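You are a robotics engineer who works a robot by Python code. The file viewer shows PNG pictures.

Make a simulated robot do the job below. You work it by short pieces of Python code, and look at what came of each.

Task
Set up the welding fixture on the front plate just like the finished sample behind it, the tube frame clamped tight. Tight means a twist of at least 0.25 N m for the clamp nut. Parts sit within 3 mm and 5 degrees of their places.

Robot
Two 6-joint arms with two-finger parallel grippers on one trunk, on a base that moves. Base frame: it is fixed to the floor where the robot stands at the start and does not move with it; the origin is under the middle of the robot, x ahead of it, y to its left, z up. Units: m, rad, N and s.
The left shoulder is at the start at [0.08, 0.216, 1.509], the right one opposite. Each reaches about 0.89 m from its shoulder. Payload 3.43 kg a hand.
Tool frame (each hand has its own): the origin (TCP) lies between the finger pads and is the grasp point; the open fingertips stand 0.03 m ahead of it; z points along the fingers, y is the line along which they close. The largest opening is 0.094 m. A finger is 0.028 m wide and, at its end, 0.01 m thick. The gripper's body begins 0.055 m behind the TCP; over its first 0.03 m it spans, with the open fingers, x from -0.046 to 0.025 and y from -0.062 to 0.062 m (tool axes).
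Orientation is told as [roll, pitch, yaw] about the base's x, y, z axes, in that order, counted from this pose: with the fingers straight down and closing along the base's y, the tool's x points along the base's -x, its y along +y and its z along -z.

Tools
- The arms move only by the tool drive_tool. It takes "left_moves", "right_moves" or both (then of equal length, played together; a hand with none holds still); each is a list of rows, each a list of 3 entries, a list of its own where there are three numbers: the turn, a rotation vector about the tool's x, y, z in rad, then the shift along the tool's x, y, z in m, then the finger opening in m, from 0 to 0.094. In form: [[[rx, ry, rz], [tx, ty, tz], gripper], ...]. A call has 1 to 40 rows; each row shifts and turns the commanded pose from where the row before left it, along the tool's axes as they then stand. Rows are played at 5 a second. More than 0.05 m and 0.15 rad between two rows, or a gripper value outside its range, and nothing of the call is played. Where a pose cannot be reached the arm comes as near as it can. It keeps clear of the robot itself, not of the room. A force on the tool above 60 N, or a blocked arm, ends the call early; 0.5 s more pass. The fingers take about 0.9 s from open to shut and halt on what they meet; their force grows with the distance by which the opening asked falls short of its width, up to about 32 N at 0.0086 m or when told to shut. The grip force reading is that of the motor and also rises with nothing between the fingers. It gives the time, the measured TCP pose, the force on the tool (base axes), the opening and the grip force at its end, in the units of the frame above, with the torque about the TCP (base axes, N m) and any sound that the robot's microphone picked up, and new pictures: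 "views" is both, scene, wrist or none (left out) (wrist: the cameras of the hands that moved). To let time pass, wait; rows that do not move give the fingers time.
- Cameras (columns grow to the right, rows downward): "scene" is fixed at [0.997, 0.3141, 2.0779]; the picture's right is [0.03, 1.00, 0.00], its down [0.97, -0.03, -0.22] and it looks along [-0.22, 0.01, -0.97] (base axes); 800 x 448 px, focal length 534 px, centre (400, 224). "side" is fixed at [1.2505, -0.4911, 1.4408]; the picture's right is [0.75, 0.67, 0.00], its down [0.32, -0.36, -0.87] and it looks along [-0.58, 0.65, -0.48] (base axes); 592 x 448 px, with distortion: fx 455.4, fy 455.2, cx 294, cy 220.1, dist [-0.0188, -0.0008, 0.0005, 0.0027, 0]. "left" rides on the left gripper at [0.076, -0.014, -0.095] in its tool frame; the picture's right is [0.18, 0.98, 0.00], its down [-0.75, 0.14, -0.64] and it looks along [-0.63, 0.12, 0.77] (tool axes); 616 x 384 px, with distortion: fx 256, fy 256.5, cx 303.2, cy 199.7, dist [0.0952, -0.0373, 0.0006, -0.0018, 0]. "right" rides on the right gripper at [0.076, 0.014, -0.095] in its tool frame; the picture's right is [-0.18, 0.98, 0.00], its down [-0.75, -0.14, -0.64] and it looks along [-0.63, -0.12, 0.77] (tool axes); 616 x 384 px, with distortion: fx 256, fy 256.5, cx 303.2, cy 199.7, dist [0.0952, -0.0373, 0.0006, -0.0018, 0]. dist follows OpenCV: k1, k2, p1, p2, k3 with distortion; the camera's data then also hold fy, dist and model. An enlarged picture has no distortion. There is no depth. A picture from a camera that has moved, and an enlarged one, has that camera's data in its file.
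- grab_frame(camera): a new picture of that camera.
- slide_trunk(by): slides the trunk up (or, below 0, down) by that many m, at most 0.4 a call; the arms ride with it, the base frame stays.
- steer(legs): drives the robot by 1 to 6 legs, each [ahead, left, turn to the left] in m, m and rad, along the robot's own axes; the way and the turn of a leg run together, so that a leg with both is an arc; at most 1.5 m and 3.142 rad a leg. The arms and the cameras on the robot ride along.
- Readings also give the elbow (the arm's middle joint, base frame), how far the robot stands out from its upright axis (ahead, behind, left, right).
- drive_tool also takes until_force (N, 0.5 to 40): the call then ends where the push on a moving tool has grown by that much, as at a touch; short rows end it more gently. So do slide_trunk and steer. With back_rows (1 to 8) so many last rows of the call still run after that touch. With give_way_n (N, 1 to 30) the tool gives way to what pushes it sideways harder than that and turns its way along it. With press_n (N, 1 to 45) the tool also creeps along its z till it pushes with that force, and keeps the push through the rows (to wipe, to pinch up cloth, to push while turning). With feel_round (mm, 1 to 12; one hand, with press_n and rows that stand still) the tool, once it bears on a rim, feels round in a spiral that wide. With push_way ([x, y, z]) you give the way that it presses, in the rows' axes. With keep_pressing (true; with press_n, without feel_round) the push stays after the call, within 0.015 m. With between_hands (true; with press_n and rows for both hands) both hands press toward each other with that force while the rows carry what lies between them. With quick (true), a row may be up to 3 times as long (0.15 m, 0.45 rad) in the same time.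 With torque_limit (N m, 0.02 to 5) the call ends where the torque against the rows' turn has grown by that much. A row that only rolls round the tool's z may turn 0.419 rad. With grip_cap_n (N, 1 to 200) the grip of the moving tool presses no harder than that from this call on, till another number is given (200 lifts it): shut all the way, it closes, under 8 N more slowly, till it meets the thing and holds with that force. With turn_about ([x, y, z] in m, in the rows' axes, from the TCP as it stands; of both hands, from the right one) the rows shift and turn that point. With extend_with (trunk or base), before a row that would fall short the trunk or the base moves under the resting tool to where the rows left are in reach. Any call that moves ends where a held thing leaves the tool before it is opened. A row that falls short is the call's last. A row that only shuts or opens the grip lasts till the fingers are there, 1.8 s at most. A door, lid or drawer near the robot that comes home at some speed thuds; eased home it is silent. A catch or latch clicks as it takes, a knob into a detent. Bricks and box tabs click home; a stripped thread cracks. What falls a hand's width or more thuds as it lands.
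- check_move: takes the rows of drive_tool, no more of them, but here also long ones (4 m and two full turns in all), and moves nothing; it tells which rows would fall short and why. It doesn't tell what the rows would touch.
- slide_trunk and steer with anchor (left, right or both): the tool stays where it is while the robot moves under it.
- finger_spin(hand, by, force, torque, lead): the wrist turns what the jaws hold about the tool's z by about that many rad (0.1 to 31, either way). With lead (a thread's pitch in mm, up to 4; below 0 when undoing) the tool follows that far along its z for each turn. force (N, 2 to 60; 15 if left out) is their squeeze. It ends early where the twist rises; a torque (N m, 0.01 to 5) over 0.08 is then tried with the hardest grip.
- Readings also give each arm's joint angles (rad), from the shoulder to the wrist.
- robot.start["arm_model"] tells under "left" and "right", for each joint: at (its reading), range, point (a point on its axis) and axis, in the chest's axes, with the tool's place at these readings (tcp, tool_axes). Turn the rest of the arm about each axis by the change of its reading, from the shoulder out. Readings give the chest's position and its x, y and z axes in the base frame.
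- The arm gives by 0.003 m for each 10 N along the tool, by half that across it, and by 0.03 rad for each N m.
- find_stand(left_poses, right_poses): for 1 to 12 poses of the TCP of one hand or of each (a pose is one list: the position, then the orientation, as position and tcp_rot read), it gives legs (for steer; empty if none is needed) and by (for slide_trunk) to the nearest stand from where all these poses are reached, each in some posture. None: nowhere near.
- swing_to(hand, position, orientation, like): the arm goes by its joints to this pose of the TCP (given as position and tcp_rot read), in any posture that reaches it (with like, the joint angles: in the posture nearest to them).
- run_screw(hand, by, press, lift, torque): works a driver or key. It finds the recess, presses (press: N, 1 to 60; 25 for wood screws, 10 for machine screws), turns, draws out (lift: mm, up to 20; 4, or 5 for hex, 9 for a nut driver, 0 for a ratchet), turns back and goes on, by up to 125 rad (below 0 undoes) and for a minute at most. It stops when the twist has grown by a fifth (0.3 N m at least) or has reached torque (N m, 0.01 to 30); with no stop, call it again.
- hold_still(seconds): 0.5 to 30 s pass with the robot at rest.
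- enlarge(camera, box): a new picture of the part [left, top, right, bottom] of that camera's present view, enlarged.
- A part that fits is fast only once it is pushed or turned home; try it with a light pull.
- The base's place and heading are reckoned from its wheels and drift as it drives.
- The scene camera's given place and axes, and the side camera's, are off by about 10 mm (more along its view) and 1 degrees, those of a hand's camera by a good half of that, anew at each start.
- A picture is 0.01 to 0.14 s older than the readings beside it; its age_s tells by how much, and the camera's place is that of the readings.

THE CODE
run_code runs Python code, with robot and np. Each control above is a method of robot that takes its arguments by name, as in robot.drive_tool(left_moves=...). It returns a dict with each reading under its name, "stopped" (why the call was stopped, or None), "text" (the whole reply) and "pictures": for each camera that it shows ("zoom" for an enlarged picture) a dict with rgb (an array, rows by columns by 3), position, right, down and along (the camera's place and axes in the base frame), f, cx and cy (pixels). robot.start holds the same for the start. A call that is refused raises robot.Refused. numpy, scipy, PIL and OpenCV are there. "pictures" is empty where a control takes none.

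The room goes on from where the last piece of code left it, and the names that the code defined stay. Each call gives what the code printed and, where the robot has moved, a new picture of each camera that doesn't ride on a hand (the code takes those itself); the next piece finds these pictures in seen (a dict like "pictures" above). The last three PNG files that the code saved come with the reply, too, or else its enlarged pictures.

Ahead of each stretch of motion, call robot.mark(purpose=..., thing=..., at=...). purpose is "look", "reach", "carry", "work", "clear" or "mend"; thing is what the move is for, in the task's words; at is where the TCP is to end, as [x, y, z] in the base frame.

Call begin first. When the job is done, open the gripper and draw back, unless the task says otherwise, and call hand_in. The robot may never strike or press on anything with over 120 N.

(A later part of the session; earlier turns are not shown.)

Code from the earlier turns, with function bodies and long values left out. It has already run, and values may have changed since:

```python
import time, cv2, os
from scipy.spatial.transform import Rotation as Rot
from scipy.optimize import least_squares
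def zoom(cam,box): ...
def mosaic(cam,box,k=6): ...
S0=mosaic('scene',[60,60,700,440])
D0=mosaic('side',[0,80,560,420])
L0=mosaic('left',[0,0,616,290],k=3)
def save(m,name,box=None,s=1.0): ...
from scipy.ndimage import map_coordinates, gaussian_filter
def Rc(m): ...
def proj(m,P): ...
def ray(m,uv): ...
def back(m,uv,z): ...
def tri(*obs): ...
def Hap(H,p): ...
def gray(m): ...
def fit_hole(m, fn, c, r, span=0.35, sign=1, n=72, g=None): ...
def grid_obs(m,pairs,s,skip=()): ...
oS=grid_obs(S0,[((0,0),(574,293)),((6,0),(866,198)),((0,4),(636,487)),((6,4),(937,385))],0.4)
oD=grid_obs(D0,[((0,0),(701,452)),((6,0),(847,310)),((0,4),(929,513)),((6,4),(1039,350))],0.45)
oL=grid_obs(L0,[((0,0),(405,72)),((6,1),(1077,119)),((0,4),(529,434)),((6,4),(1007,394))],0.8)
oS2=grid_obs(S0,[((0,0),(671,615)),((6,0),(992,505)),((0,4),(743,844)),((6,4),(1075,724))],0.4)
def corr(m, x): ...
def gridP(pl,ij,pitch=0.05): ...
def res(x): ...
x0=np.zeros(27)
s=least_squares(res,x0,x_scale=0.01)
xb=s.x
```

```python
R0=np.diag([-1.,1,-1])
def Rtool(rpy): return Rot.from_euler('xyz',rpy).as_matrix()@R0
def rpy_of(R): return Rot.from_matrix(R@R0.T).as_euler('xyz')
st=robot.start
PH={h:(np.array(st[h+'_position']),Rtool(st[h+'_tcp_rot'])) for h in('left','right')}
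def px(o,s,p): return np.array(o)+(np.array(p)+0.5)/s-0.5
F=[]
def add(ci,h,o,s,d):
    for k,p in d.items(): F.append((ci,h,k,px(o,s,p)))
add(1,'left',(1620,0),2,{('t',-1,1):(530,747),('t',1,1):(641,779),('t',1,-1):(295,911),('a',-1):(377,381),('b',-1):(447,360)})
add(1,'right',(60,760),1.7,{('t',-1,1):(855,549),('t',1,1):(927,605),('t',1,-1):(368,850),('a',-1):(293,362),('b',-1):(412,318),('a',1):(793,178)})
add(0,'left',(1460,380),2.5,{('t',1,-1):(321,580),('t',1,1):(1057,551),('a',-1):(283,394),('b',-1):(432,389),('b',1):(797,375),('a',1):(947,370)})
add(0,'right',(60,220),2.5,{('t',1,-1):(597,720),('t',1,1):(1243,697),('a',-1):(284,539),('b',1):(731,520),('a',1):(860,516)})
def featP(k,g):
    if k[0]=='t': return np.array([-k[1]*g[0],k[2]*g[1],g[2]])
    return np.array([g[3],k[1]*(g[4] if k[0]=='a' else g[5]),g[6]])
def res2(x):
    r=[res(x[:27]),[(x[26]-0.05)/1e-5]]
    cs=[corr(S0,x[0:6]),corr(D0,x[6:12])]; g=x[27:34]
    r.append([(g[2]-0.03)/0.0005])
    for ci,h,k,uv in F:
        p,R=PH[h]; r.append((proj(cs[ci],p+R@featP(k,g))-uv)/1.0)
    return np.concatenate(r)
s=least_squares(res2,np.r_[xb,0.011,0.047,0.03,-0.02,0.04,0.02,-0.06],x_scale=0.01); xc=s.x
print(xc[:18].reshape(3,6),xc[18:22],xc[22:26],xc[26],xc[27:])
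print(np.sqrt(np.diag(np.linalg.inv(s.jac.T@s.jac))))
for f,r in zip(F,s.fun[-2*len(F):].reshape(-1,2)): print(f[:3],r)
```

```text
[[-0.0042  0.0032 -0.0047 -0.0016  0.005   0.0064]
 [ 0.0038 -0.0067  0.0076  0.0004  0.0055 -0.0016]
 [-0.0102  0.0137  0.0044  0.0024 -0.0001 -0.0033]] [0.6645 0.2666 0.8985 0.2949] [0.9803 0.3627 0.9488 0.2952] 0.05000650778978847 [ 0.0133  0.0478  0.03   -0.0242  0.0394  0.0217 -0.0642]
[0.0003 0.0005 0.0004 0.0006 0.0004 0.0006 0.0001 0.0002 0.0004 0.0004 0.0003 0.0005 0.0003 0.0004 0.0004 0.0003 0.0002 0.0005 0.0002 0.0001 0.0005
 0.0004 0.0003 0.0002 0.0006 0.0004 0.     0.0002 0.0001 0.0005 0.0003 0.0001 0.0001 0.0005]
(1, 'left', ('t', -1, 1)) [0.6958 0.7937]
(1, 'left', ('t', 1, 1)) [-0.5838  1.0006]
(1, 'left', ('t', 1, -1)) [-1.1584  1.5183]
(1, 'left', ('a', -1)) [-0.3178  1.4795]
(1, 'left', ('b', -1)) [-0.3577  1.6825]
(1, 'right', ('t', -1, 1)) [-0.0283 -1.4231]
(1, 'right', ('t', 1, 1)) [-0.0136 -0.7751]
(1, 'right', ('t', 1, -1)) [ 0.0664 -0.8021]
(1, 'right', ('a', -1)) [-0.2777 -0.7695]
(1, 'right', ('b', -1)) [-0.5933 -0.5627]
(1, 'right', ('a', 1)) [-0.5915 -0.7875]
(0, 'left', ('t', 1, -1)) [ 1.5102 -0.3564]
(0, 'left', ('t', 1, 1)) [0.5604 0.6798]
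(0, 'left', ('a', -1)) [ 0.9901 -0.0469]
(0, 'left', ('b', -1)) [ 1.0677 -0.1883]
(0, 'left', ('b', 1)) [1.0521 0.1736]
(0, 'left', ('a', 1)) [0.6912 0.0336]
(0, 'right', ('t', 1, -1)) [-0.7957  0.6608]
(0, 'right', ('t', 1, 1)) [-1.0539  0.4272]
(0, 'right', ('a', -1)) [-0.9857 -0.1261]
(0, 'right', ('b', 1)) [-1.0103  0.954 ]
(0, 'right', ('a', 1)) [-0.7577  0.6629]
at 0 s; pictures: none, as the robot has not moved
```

```python
CORR={'scene':xc[0:6],'side':xc[6:12]}
S=corr(S0,xc[0:6]); D=corr(D0,xc[6:12]); L=corr(L0,xc[12:18])
PL=xc[18:22].copy(); SM=xc[22:26].copy(); TH=PL[3]
Vv=np.array([np.cos(TH),np.sin(TH),0]); Uu=np.array([-np.sin(TH),np.cos(TH),0])
def toPl(p,pl=PL):
    d=np.asarray(p)-pl[:3]; return np.stack([d@Vv,d@Uu,d[...,2]],-1)
def frPl(q,pl=PL):
    q=np.asarray(q,float); return pl[:3]+q[...,0:1]*Vv+q[...,1:2]*Uu+q[...,2:3]*np.array([0,0,1.])
rough={'gold1':((477,348),(655,531)),'gold2':((409,370),(605,580)),'gold3':((340,392),(548,638)),'gold4':((271,415),(483,703)),
'blue1':((492,412),(737,537)),'blue2':((423,436),(690,590)),'red1':((347,456),(635,632)),'red2':((275,480),(573,700)),
'green1':((506,477),(825,529)),'green2':((434,501),(782,584)),'wash1':((376,531),(733,706)),'wash2':((306,555),(678,782)),
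'peg1':((375,531),(733,699)),'peg2':((304,554),(678,775)),
'stud1':((697,334),(863,347)),'stud2':((802,299),(907,301)),'nutA':((1233,282),(1106,257)),
'bar1':((895,483),(1093,424)),
'Sblue1':((723,596),(1126,433)),'Sblue2':((888,538),(1166,347)),'Sred1':((701,730),(1266,483)),'Sred2':((1041,610),(1312,306)),
'Sgreen1':((798,831),(1438,465)),'Sgreen2':((1032,747),(1443,340)),'Sstud1':((816,690),(1293,379)),'Sstud2':((933,648),(1308,324))}
RP={}
for k,(a,b) in rough.items():
    p,e=tri((S,np.array(a)/0.4),(D,np.array(b)/0.45)); RP[k]=p
    print(k,p,toPl(p,SM if k[0]=='S' else PL),round(e[0]*1000,2))
save(S,'a.png',[1540,1160,2840,2230],1.15)
save(D,'b.png',[2330,620,3330,1400],1.5)
```

```text
gold1 [ 0.6621 -0.0006  0.893 ] [-0.0799 -0.255  -0.0055] 0.21
gold2 [ 0.6818 -0.0651  0.8943] [-0.0798 -0.3224 -0.0042] 0.26
gold3 [ 0.7012 -0.1302  0.8939] [-0.0802 -0.3904 -0.0046] 0.07
gold4 [ 0.7211 -0.1949  0.8942] [-0.08   -0.4581 -0.0043] 0.2
blue1 [0.7297 0.0195 0.9102] [-0.0094 -0.2554  0.0117] 0.24
blue2 [ 0.7498 -0.045   0.9101] [-0.009  -0.3229  0.0116] 0.78
red1 [ 0.7691 -0.1096  0.9251] [-0.0093 -0.3904  0.0266] 0.68
red2 [ 0.7891 -0.1744  0.9257] [-0.009  -0.4582  0.0272] 0.76
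green1 [0.7964 0.0403 0.9386] [ 0.0604 -0.2549  0.0401] 0.78
green2 [ 0.816  -0.0241  0.9387] [ 0.0605 -0.3222  0.0402] 0.65
wash1 [ 0.8357 -0.0907  0.8927] [ 0.0599 -0.3917 -0.0058] 0.09
wash2 [ 0.8555 -0.1552  0.892 ] [ 0.0602 -0.4592 -0.0065] 0.07
peg1 [ 0.8359 -0.0902  0.898 ] [ 0.0603 -0.3912 -0.0005] 0.42
peg2 [ 0.8553 -0.1549  0.8973] [ 0.0601 -0.4588 -0.0012] 0.24
stud1 [0.6789 0.2188 0.9719] [-0.0001 -0.05    0.0734] 0.12
stud2 [0.6497 0.3146 0.9717] [-0.0002  0.0502  0.0732] 0.31
nutA [0.6172 0.741  0.8718] [ 0.0927  0.4676 -0.0267] 0.17
bar1 [0.805  0.3965 0.8709] [ 0.1722  0.0834 -0.0276] 0.15
Sblue1 [0.9131 0.2374 0.9768] [-0.1007 -0.1003  0.028 ] 0.82
Sblue2 [0.8688 0.381  0.9772] [-0.1013  0.05    0.0284] 0.77
Sred1 [1.0236 0.2185 0.9928] [-0.0004 -0.1505  0.044 ] 0.12
Sred2 [0.9361 0.5057 0.9931] [-0.0006  0.1497  0.0443] 0.49
Sgreen1 [1.1042 0.296  1.0055] [ 0.0992 -0.0998  0.0567] 0.38
Sgreen2 [1.0459 0.4879 1.0055] [0.0992 0.1008 0.0567] 0.74
Sstud1 [0.995  0.3146 1.0214] [ 0.0001 -0.0503  0.0726] 0.14
Sstud2 [0.9655 0.4111 1.0202] [0.     0.0507 0.0714] 0.24
at 0 s; pictures: a.png, b.png
```

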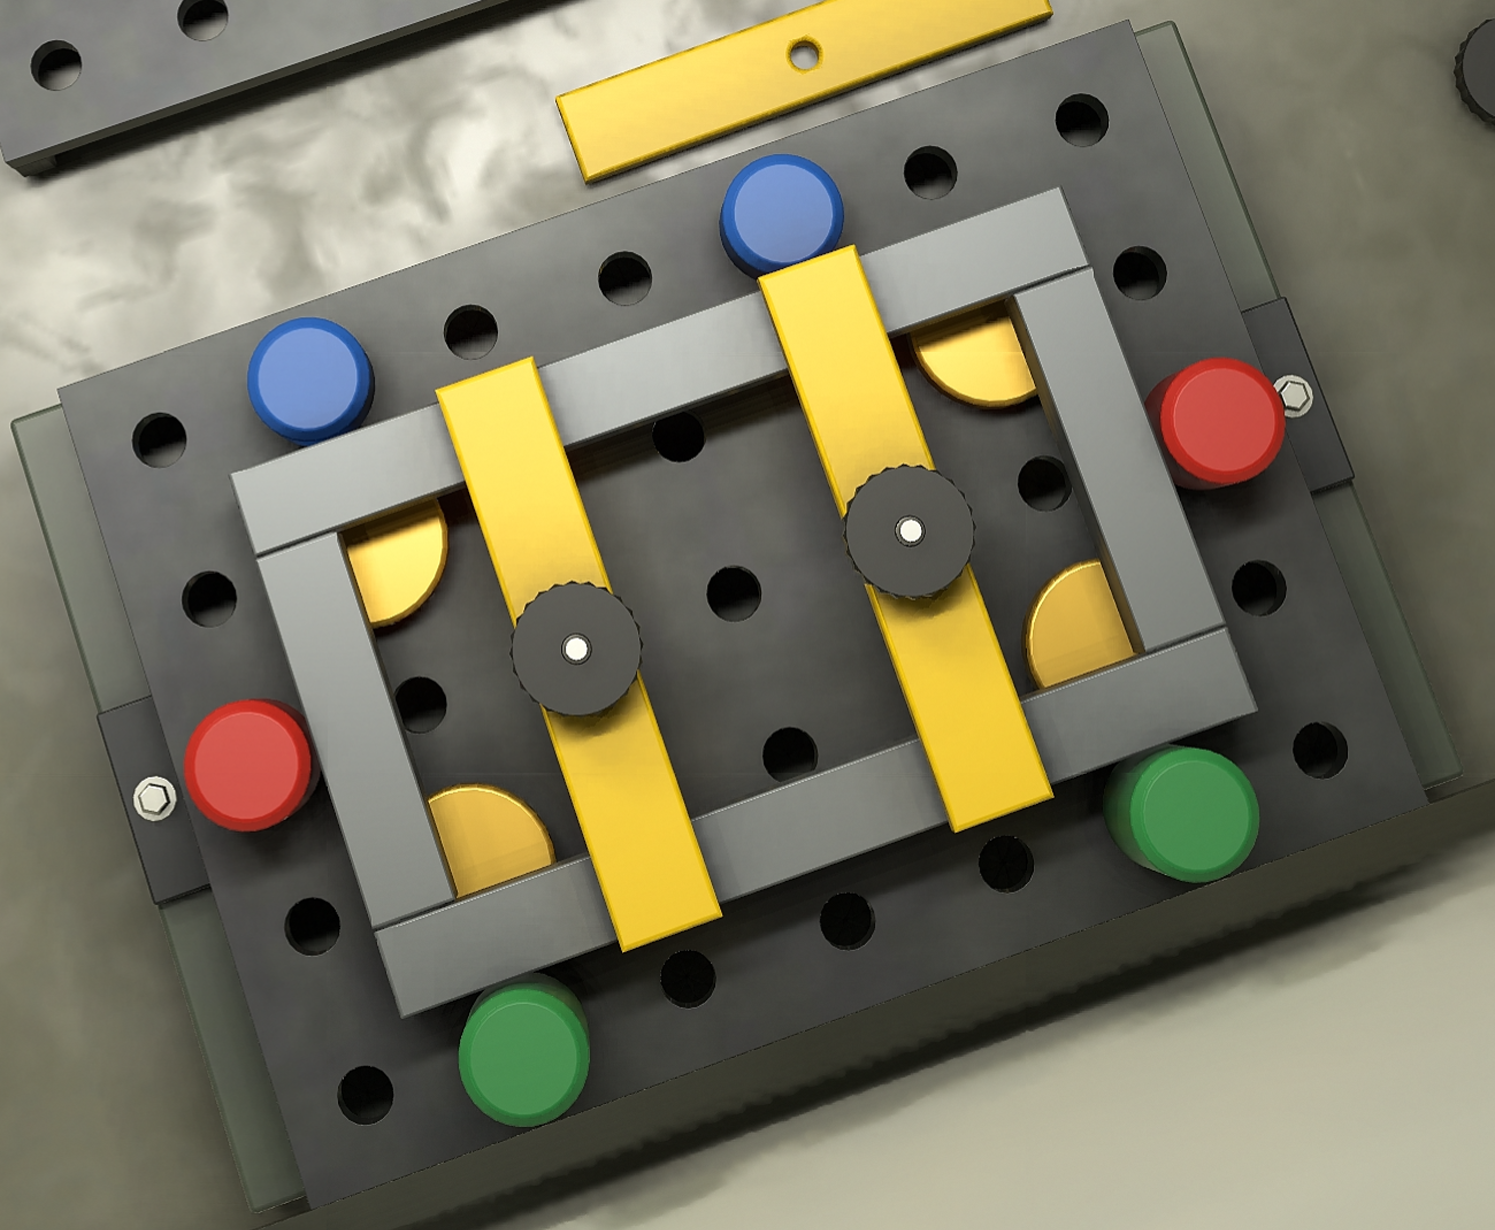

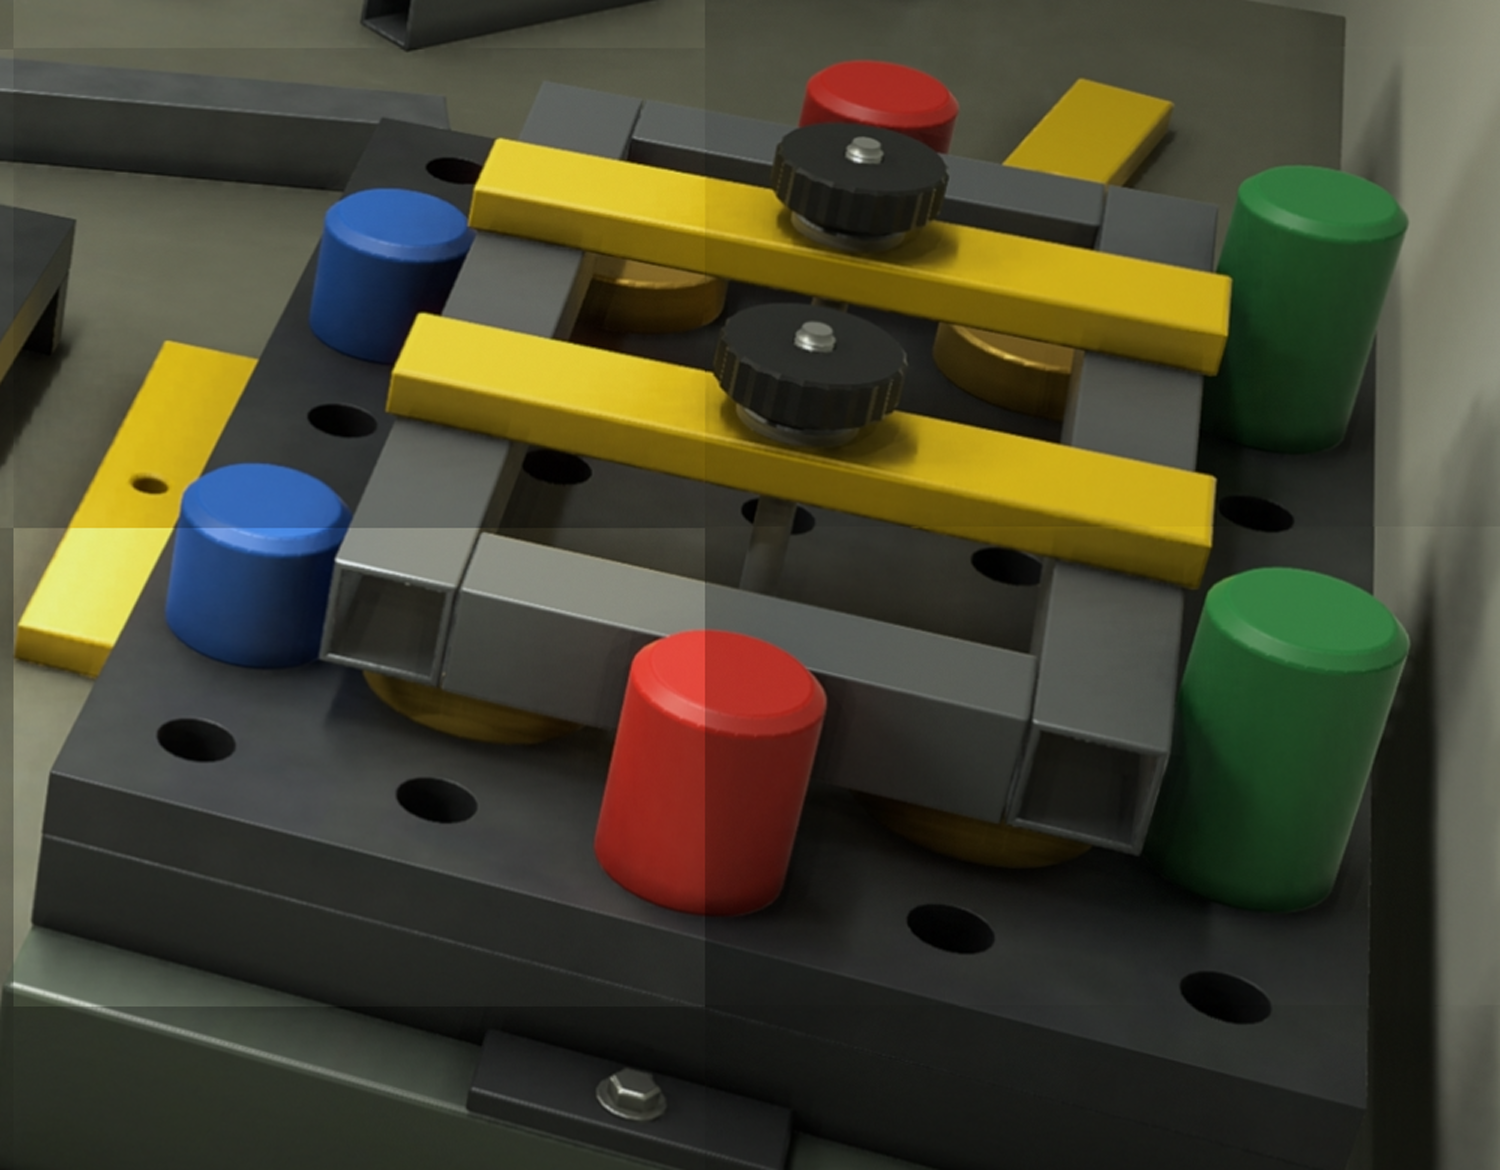

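```python
def T2(a,b,oa=(1540,1160),sa=1.15,ob=(2330,620),sb=1.5,pl=SM):
    p,e=tri((S,px(oa,sa,a)),(D,px(ob,sb,b))); return np.round(toPl(p,pl)*1000,1),round(e[0]*1000,2)
for n,prs in {'near':[((231,474),(338,559)),((257,553),(458,585)),((1060,187),(543,82)),((1087,266),(641,99))],
'far':[((375,931),(1035,723)),((402,1017),(1169,752)),((1227,628),(1107,187)),((1257,710),(1218,204))],
'short':[((258,559),(462,587)),((337,532),(486,533)),((373,927),(1028,719)),((453,899),(1035,657)),((1093,269),(644,101)),((1224,625),(1104,186))],
'bar1':[((436,391),(391,372)),((533,357),(421,314)),((622,951),(1210,546)),((722,916),(1216,478))],
'bar2':[((758,280),(472,190)),((855,245),(499,139)),((953,832),(1226,335)),((1053,797),(1231,278))]}.items():
    for a,b in prs: print(n,*T2(a,b))
save(S,'a.png',[2400,480,3680,1580],1.15)
save(D,'b.png',[2000,420,3250,860],1.25)
save(D,'c.png',[1300,1380,2200,1950],1.7)
```

```text
near [ -80.  -129.5   38.7] 0.14
near [ -55.7 -129.2   38.9] 0.36
near [-80.1 130.1  38.4] 0.29
near [-55.5 129.2  39.1] 0.33
far [  55.9 -129.9   38.1] 0.4
far [  80.4 -130.    38.6] 0.18
far [ 55.7 130.6  37.9] 0.3
far [ 80.4 130.2  39. ] 0.05
short [ -54.4 -129.5   38.8] 0.06
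short [ -54.  -105.3   38.7] 0.18
short [  54.6 -130.1   38.8] 0.33
short [  54.5 -106.    39. ] 0.06
short [-54.5 130.7  38. ] 0.65
short [ 54.8 130.   38.3] 0.12
bar1 [-82.8 -64.8  50. ] 0.32
bar1 [-82.4 -34.9  50.1] 0.14
bar1 [ 82.9 -64.8  50. ] 0.14
bar1 [ 83.  -35.   50.3] 0.05
bar2 [-82.8  34.8  49.7] 0.5
bar2 [-82.5  65.2  50.1] 0.18
bar2 [82.8 34.6 50.3] 0.0
bar2 [82.9 64.8 50.3] 0.09
at 0 s; pictures: a.png, b.png, c.png
```

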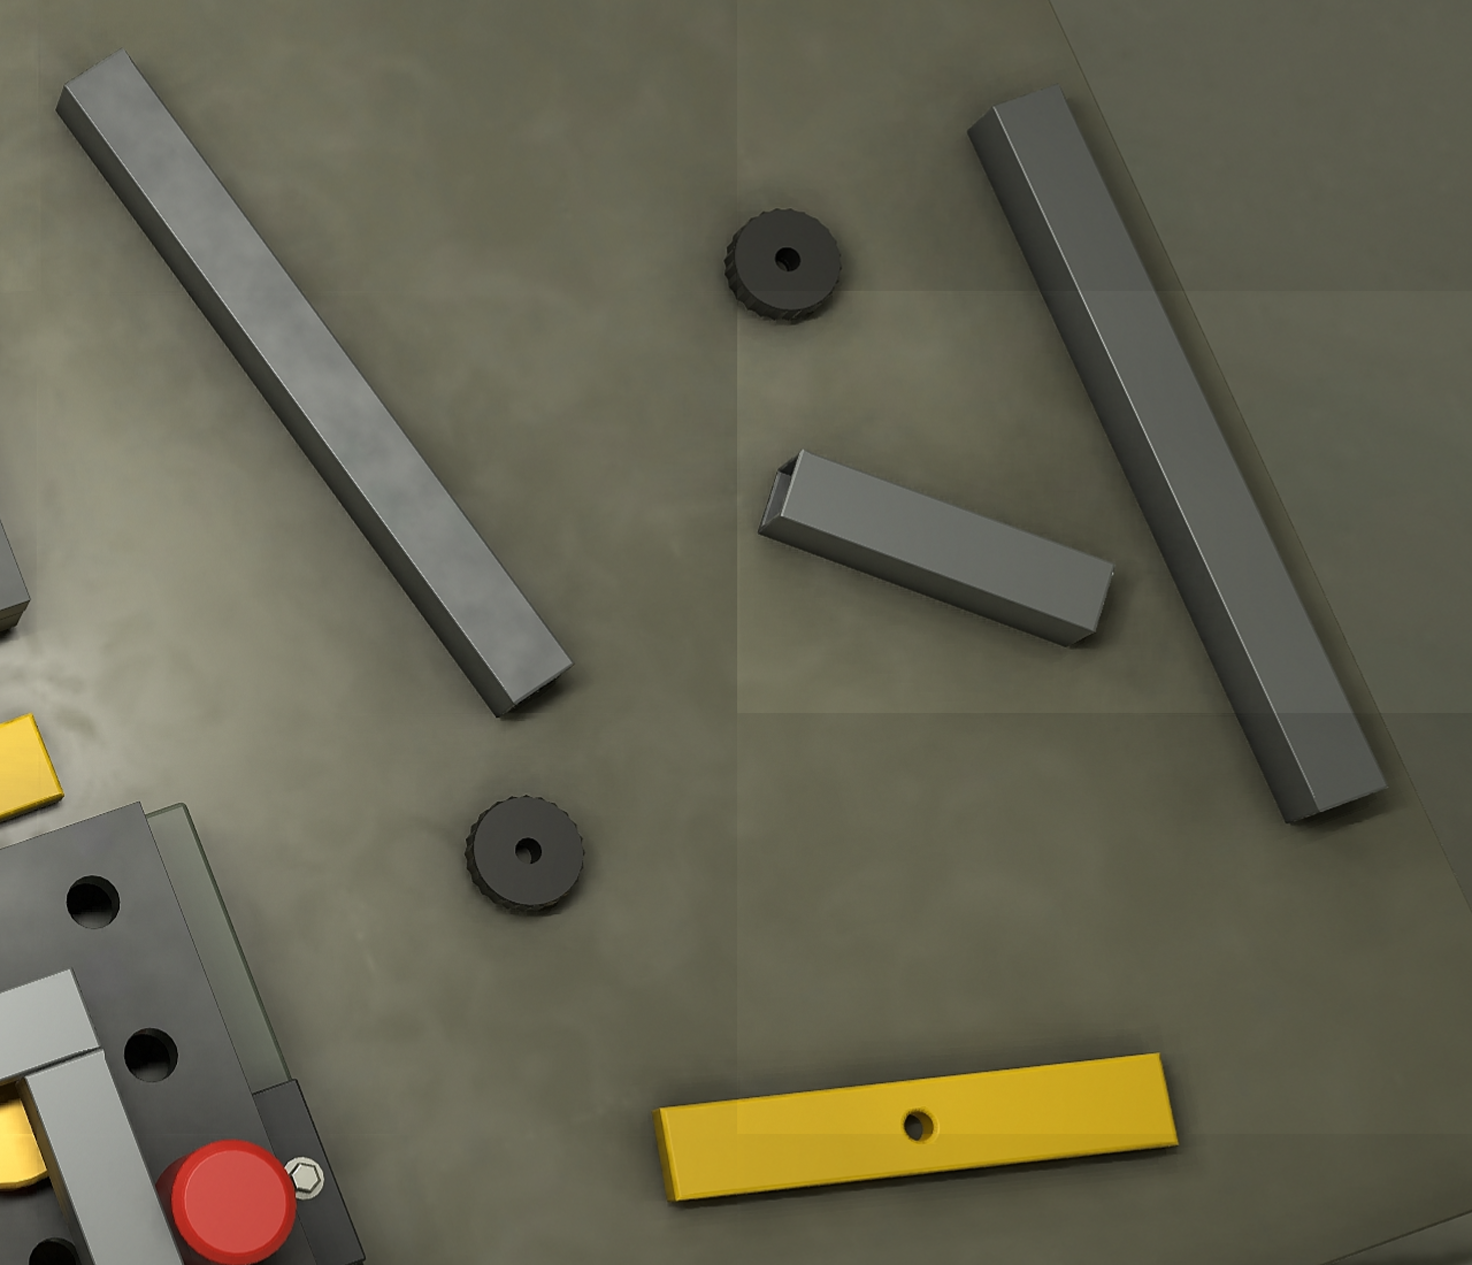

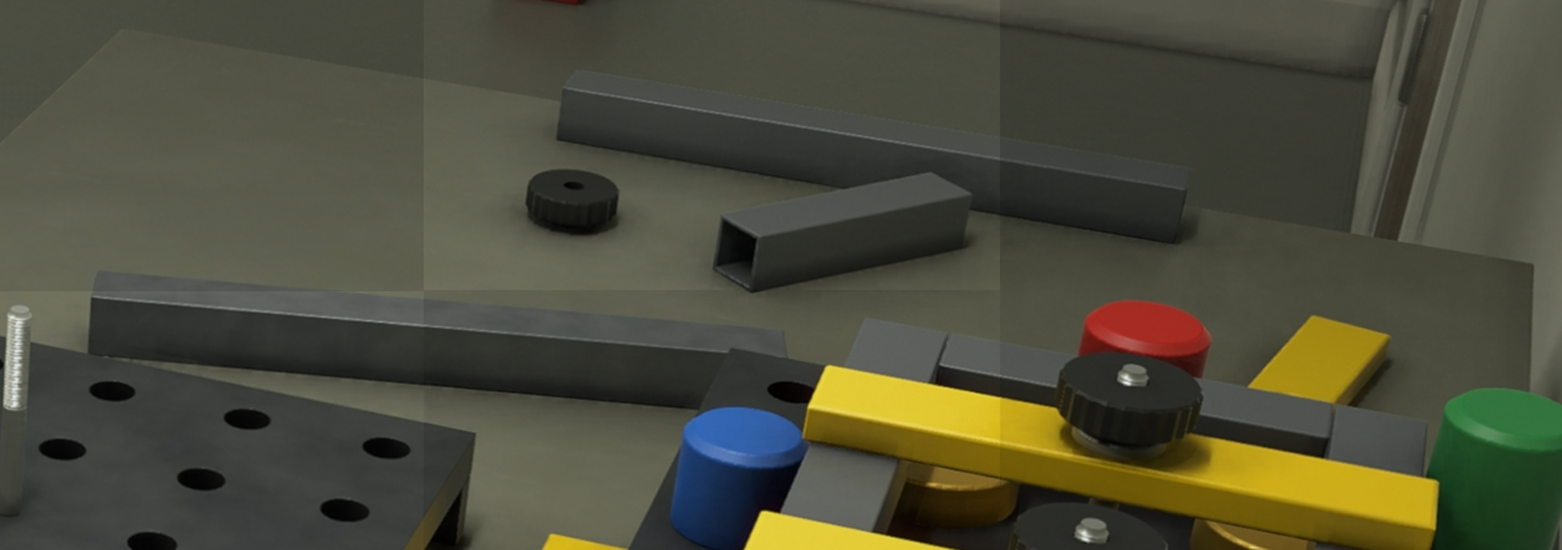

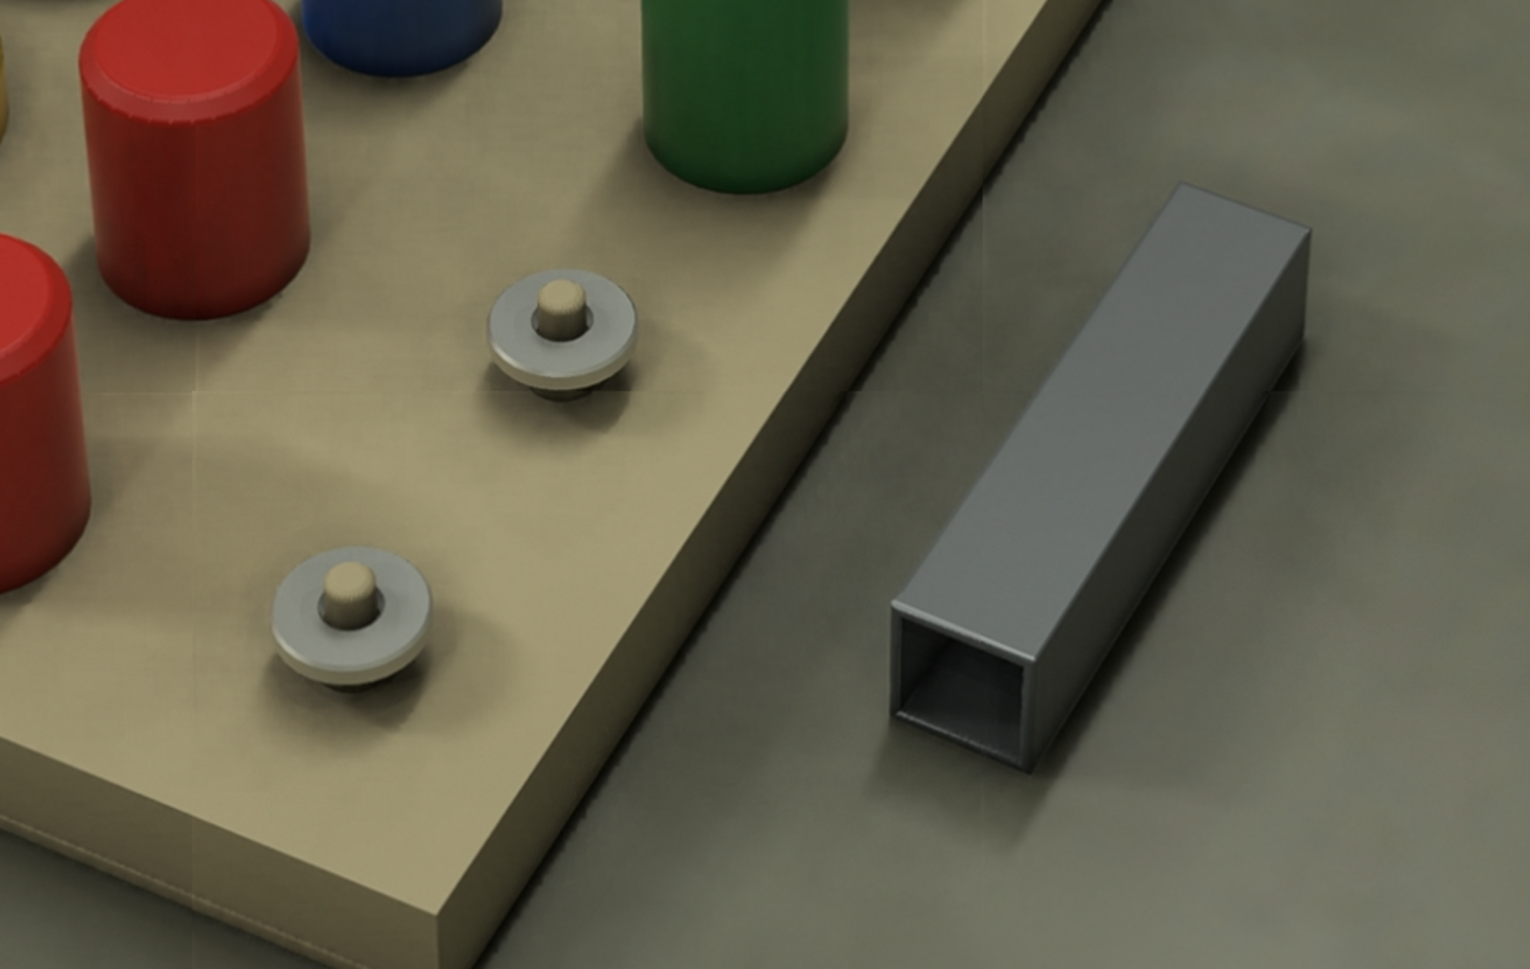

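```python
r=robot.grab_frame(camera='right'); save(r['pictures']['right'],'a.png',s=2)
z=zoom('side',[0,230,290,448]); save(z,'b.png',s=2)
z=zoom('scene',[0,0,460,258]); save(z,'c.png',s=1.6)
```

```text
at 0 s; pictures: a.png, b.png, c.png
```

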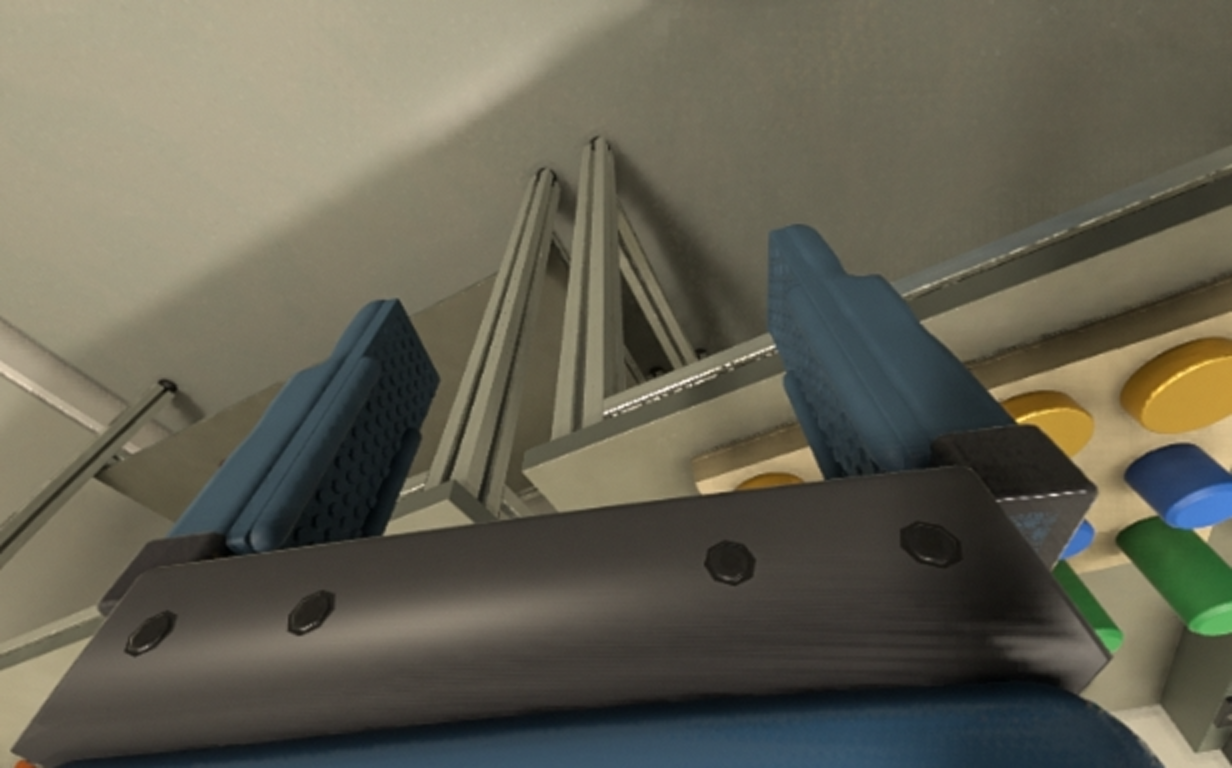

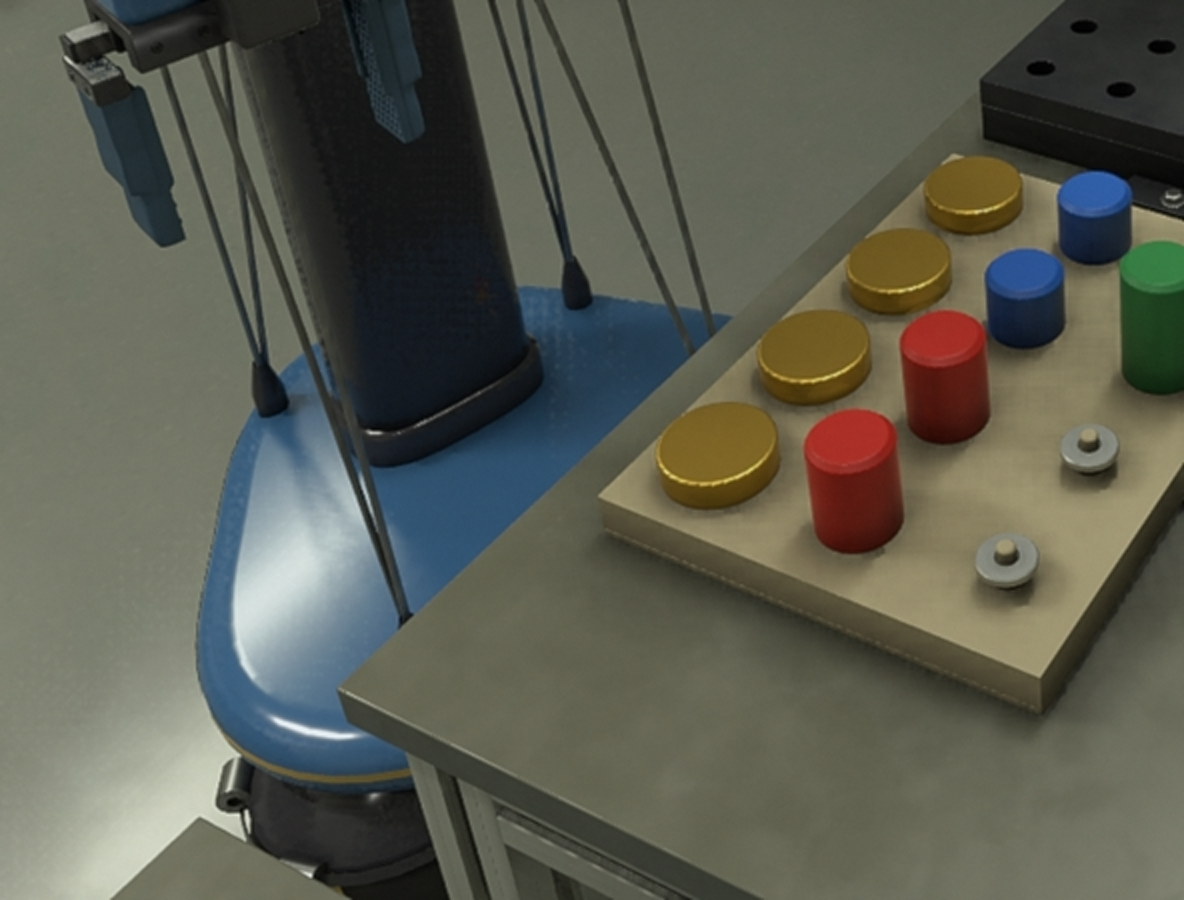

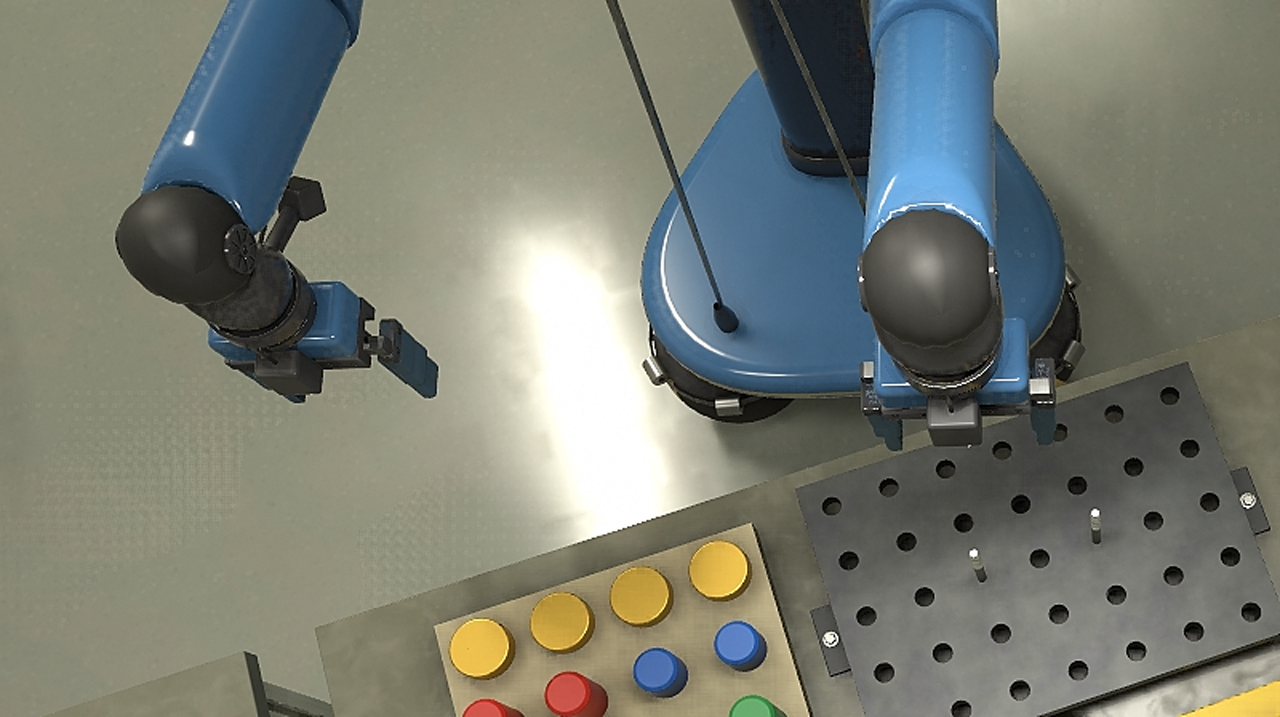

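```python
kw=dict(oa=(2400,480),sa=1.15,ob=(2000,420),sb=1.25,pl=PL)
for n,prs in {'A':[((65,86),(93,296)),((124,48),(99,271)),((573,664),(783,332)),((56,108),(89,353))],
'B':[((995,107),(563,88)),((1058,85),(577,71)),((1317,812),(1186,188)),((1387,788),(1189,169)),((1288,824),(1173,241))],
'sL':[((804,450),(721,217)),((781,516),(758,237)),((1114,565),(932,173)),((1095,631),(971,194)),((758,533),(753,291))],
'bar2':[((1160,1053),(1315,317)),((1178,1144),(1389,336))],'nutA':[((788,259),(574,186))]}.items():
    for a,b in prs: print(n,*T2(a,b,**kw))
# table corners
for a,b in [((128,398),(228,871)),((1252,36),(943,199)),((1512,599),(1452,284)),((232,396),(403,741)),((282,603),(702,863)),((568,511),(887,581)),((969,402),(1070,345)),((619,521),(951,539))]:
    p,e=tri((S,np.array(a)/0.4),(D,np.array(b)/0.45)); print(toPl(p),e[0])
# cable
zs=zoom('scene',[0,0,460,258]); zs=corr(zs,CORR['scene']); zd=corr(zoom('side',[0,230,290,448]),CORR['side'])
def plane(m,a,b):
    n=np.cross(ray(m,a),ray(m,b)); n/=np.linalg.norm(n); return n,n@m['position']
n1,d1=plane(zs,np.array([722,305])/1.6,np.array([611,0])/1.6)
for pts in [((402,605),(205,55)),((398,605),(228,55))]:
    n2,d2=plane(zd,np.array(pts[0])/2,np.array(pts[1])/2)
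    for z in(0.3,0.8,0.86,1.2): print(z,np.linalg.solve(np.array([n1,n2,[0,0,1]]),[d1,d2,z]))
save(S,'a.png',[560,740,1460,1640],1.4)
save(S,'b.png',[1980,1060,2500,1360],2.5)
save(S0,'c.png',[900,1400,1300,1640],3)
```

```text
A [-43.9 252.9 -15. ] 0.04
A [-50.4 277.3 -15.7] 0.04
A [201.9 340.8 -16.2] 0.17
A [-44.6 253.1 -39.5] 0.34
B [ 67.4 552.9 -15.8] 0.33
B [ 67.6 576.8 -16. ] 0.14
B [327.6 552.2 -14.3] 0.11
B [327.3 578.1 -15.7] 0.61
B [327.7 553.5 -38.8] 0.5
sL [158.6 443.  -17.2] 0.09
sL [177.  426.  -15.9] 0.54
sL [229.6 524.2 -15.2] 0.11
sL [247.8 509.  -15.5] 0.23
sL [177.8 425.4 -39.1] 0.28
bar2 [384.4 477.1 -29.6] 0.62
bar2 [412.4 470.2 -29.1] 0.3
nutA [ 93.2 468.  -25.4] 0.07
[-0.1543 -0.5994 -0.0407] 0.000791477877731321
[-0.1544  0.5988 -0.0404] 0.0016105919470916963
[ 0.4647  0.598  -0.04  ] 0.00025856919428764456
[-0.1152 -0.4942 -0.0188] 0.0003042048860253822
[ 0.0947 -0.4946 -0.0178] 0.0010767476440831346
[ 0.0959 -0.2192 -0.0186] 0.0019458303771709598
[0.1251 0.1729 0.0003] 0.000843379491756739
[ 0.1258 -0.174  -0.0005] 3.052549689586392e-05
0.3 [ 0.1477 -0.1611  0.3   ]
0.8 [ 0.0315 -0.1519  0.8   ]
0.86 [ 0.0176 -0.1508  0.86  ]
1.2 [-0.0614 -0.1445  1.2   ]
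0.3 [ 0.1418 -0.1632  0.3   ]
0.8 [ 0.0546 -0.1437  0.8   ]
0.86 [ 0.0442 -0.1413  0.86  ]
1.2 [-0.0151 -0.1281  1.2   ]
at 0 s; pictures: a.png, b.png, c.png
```

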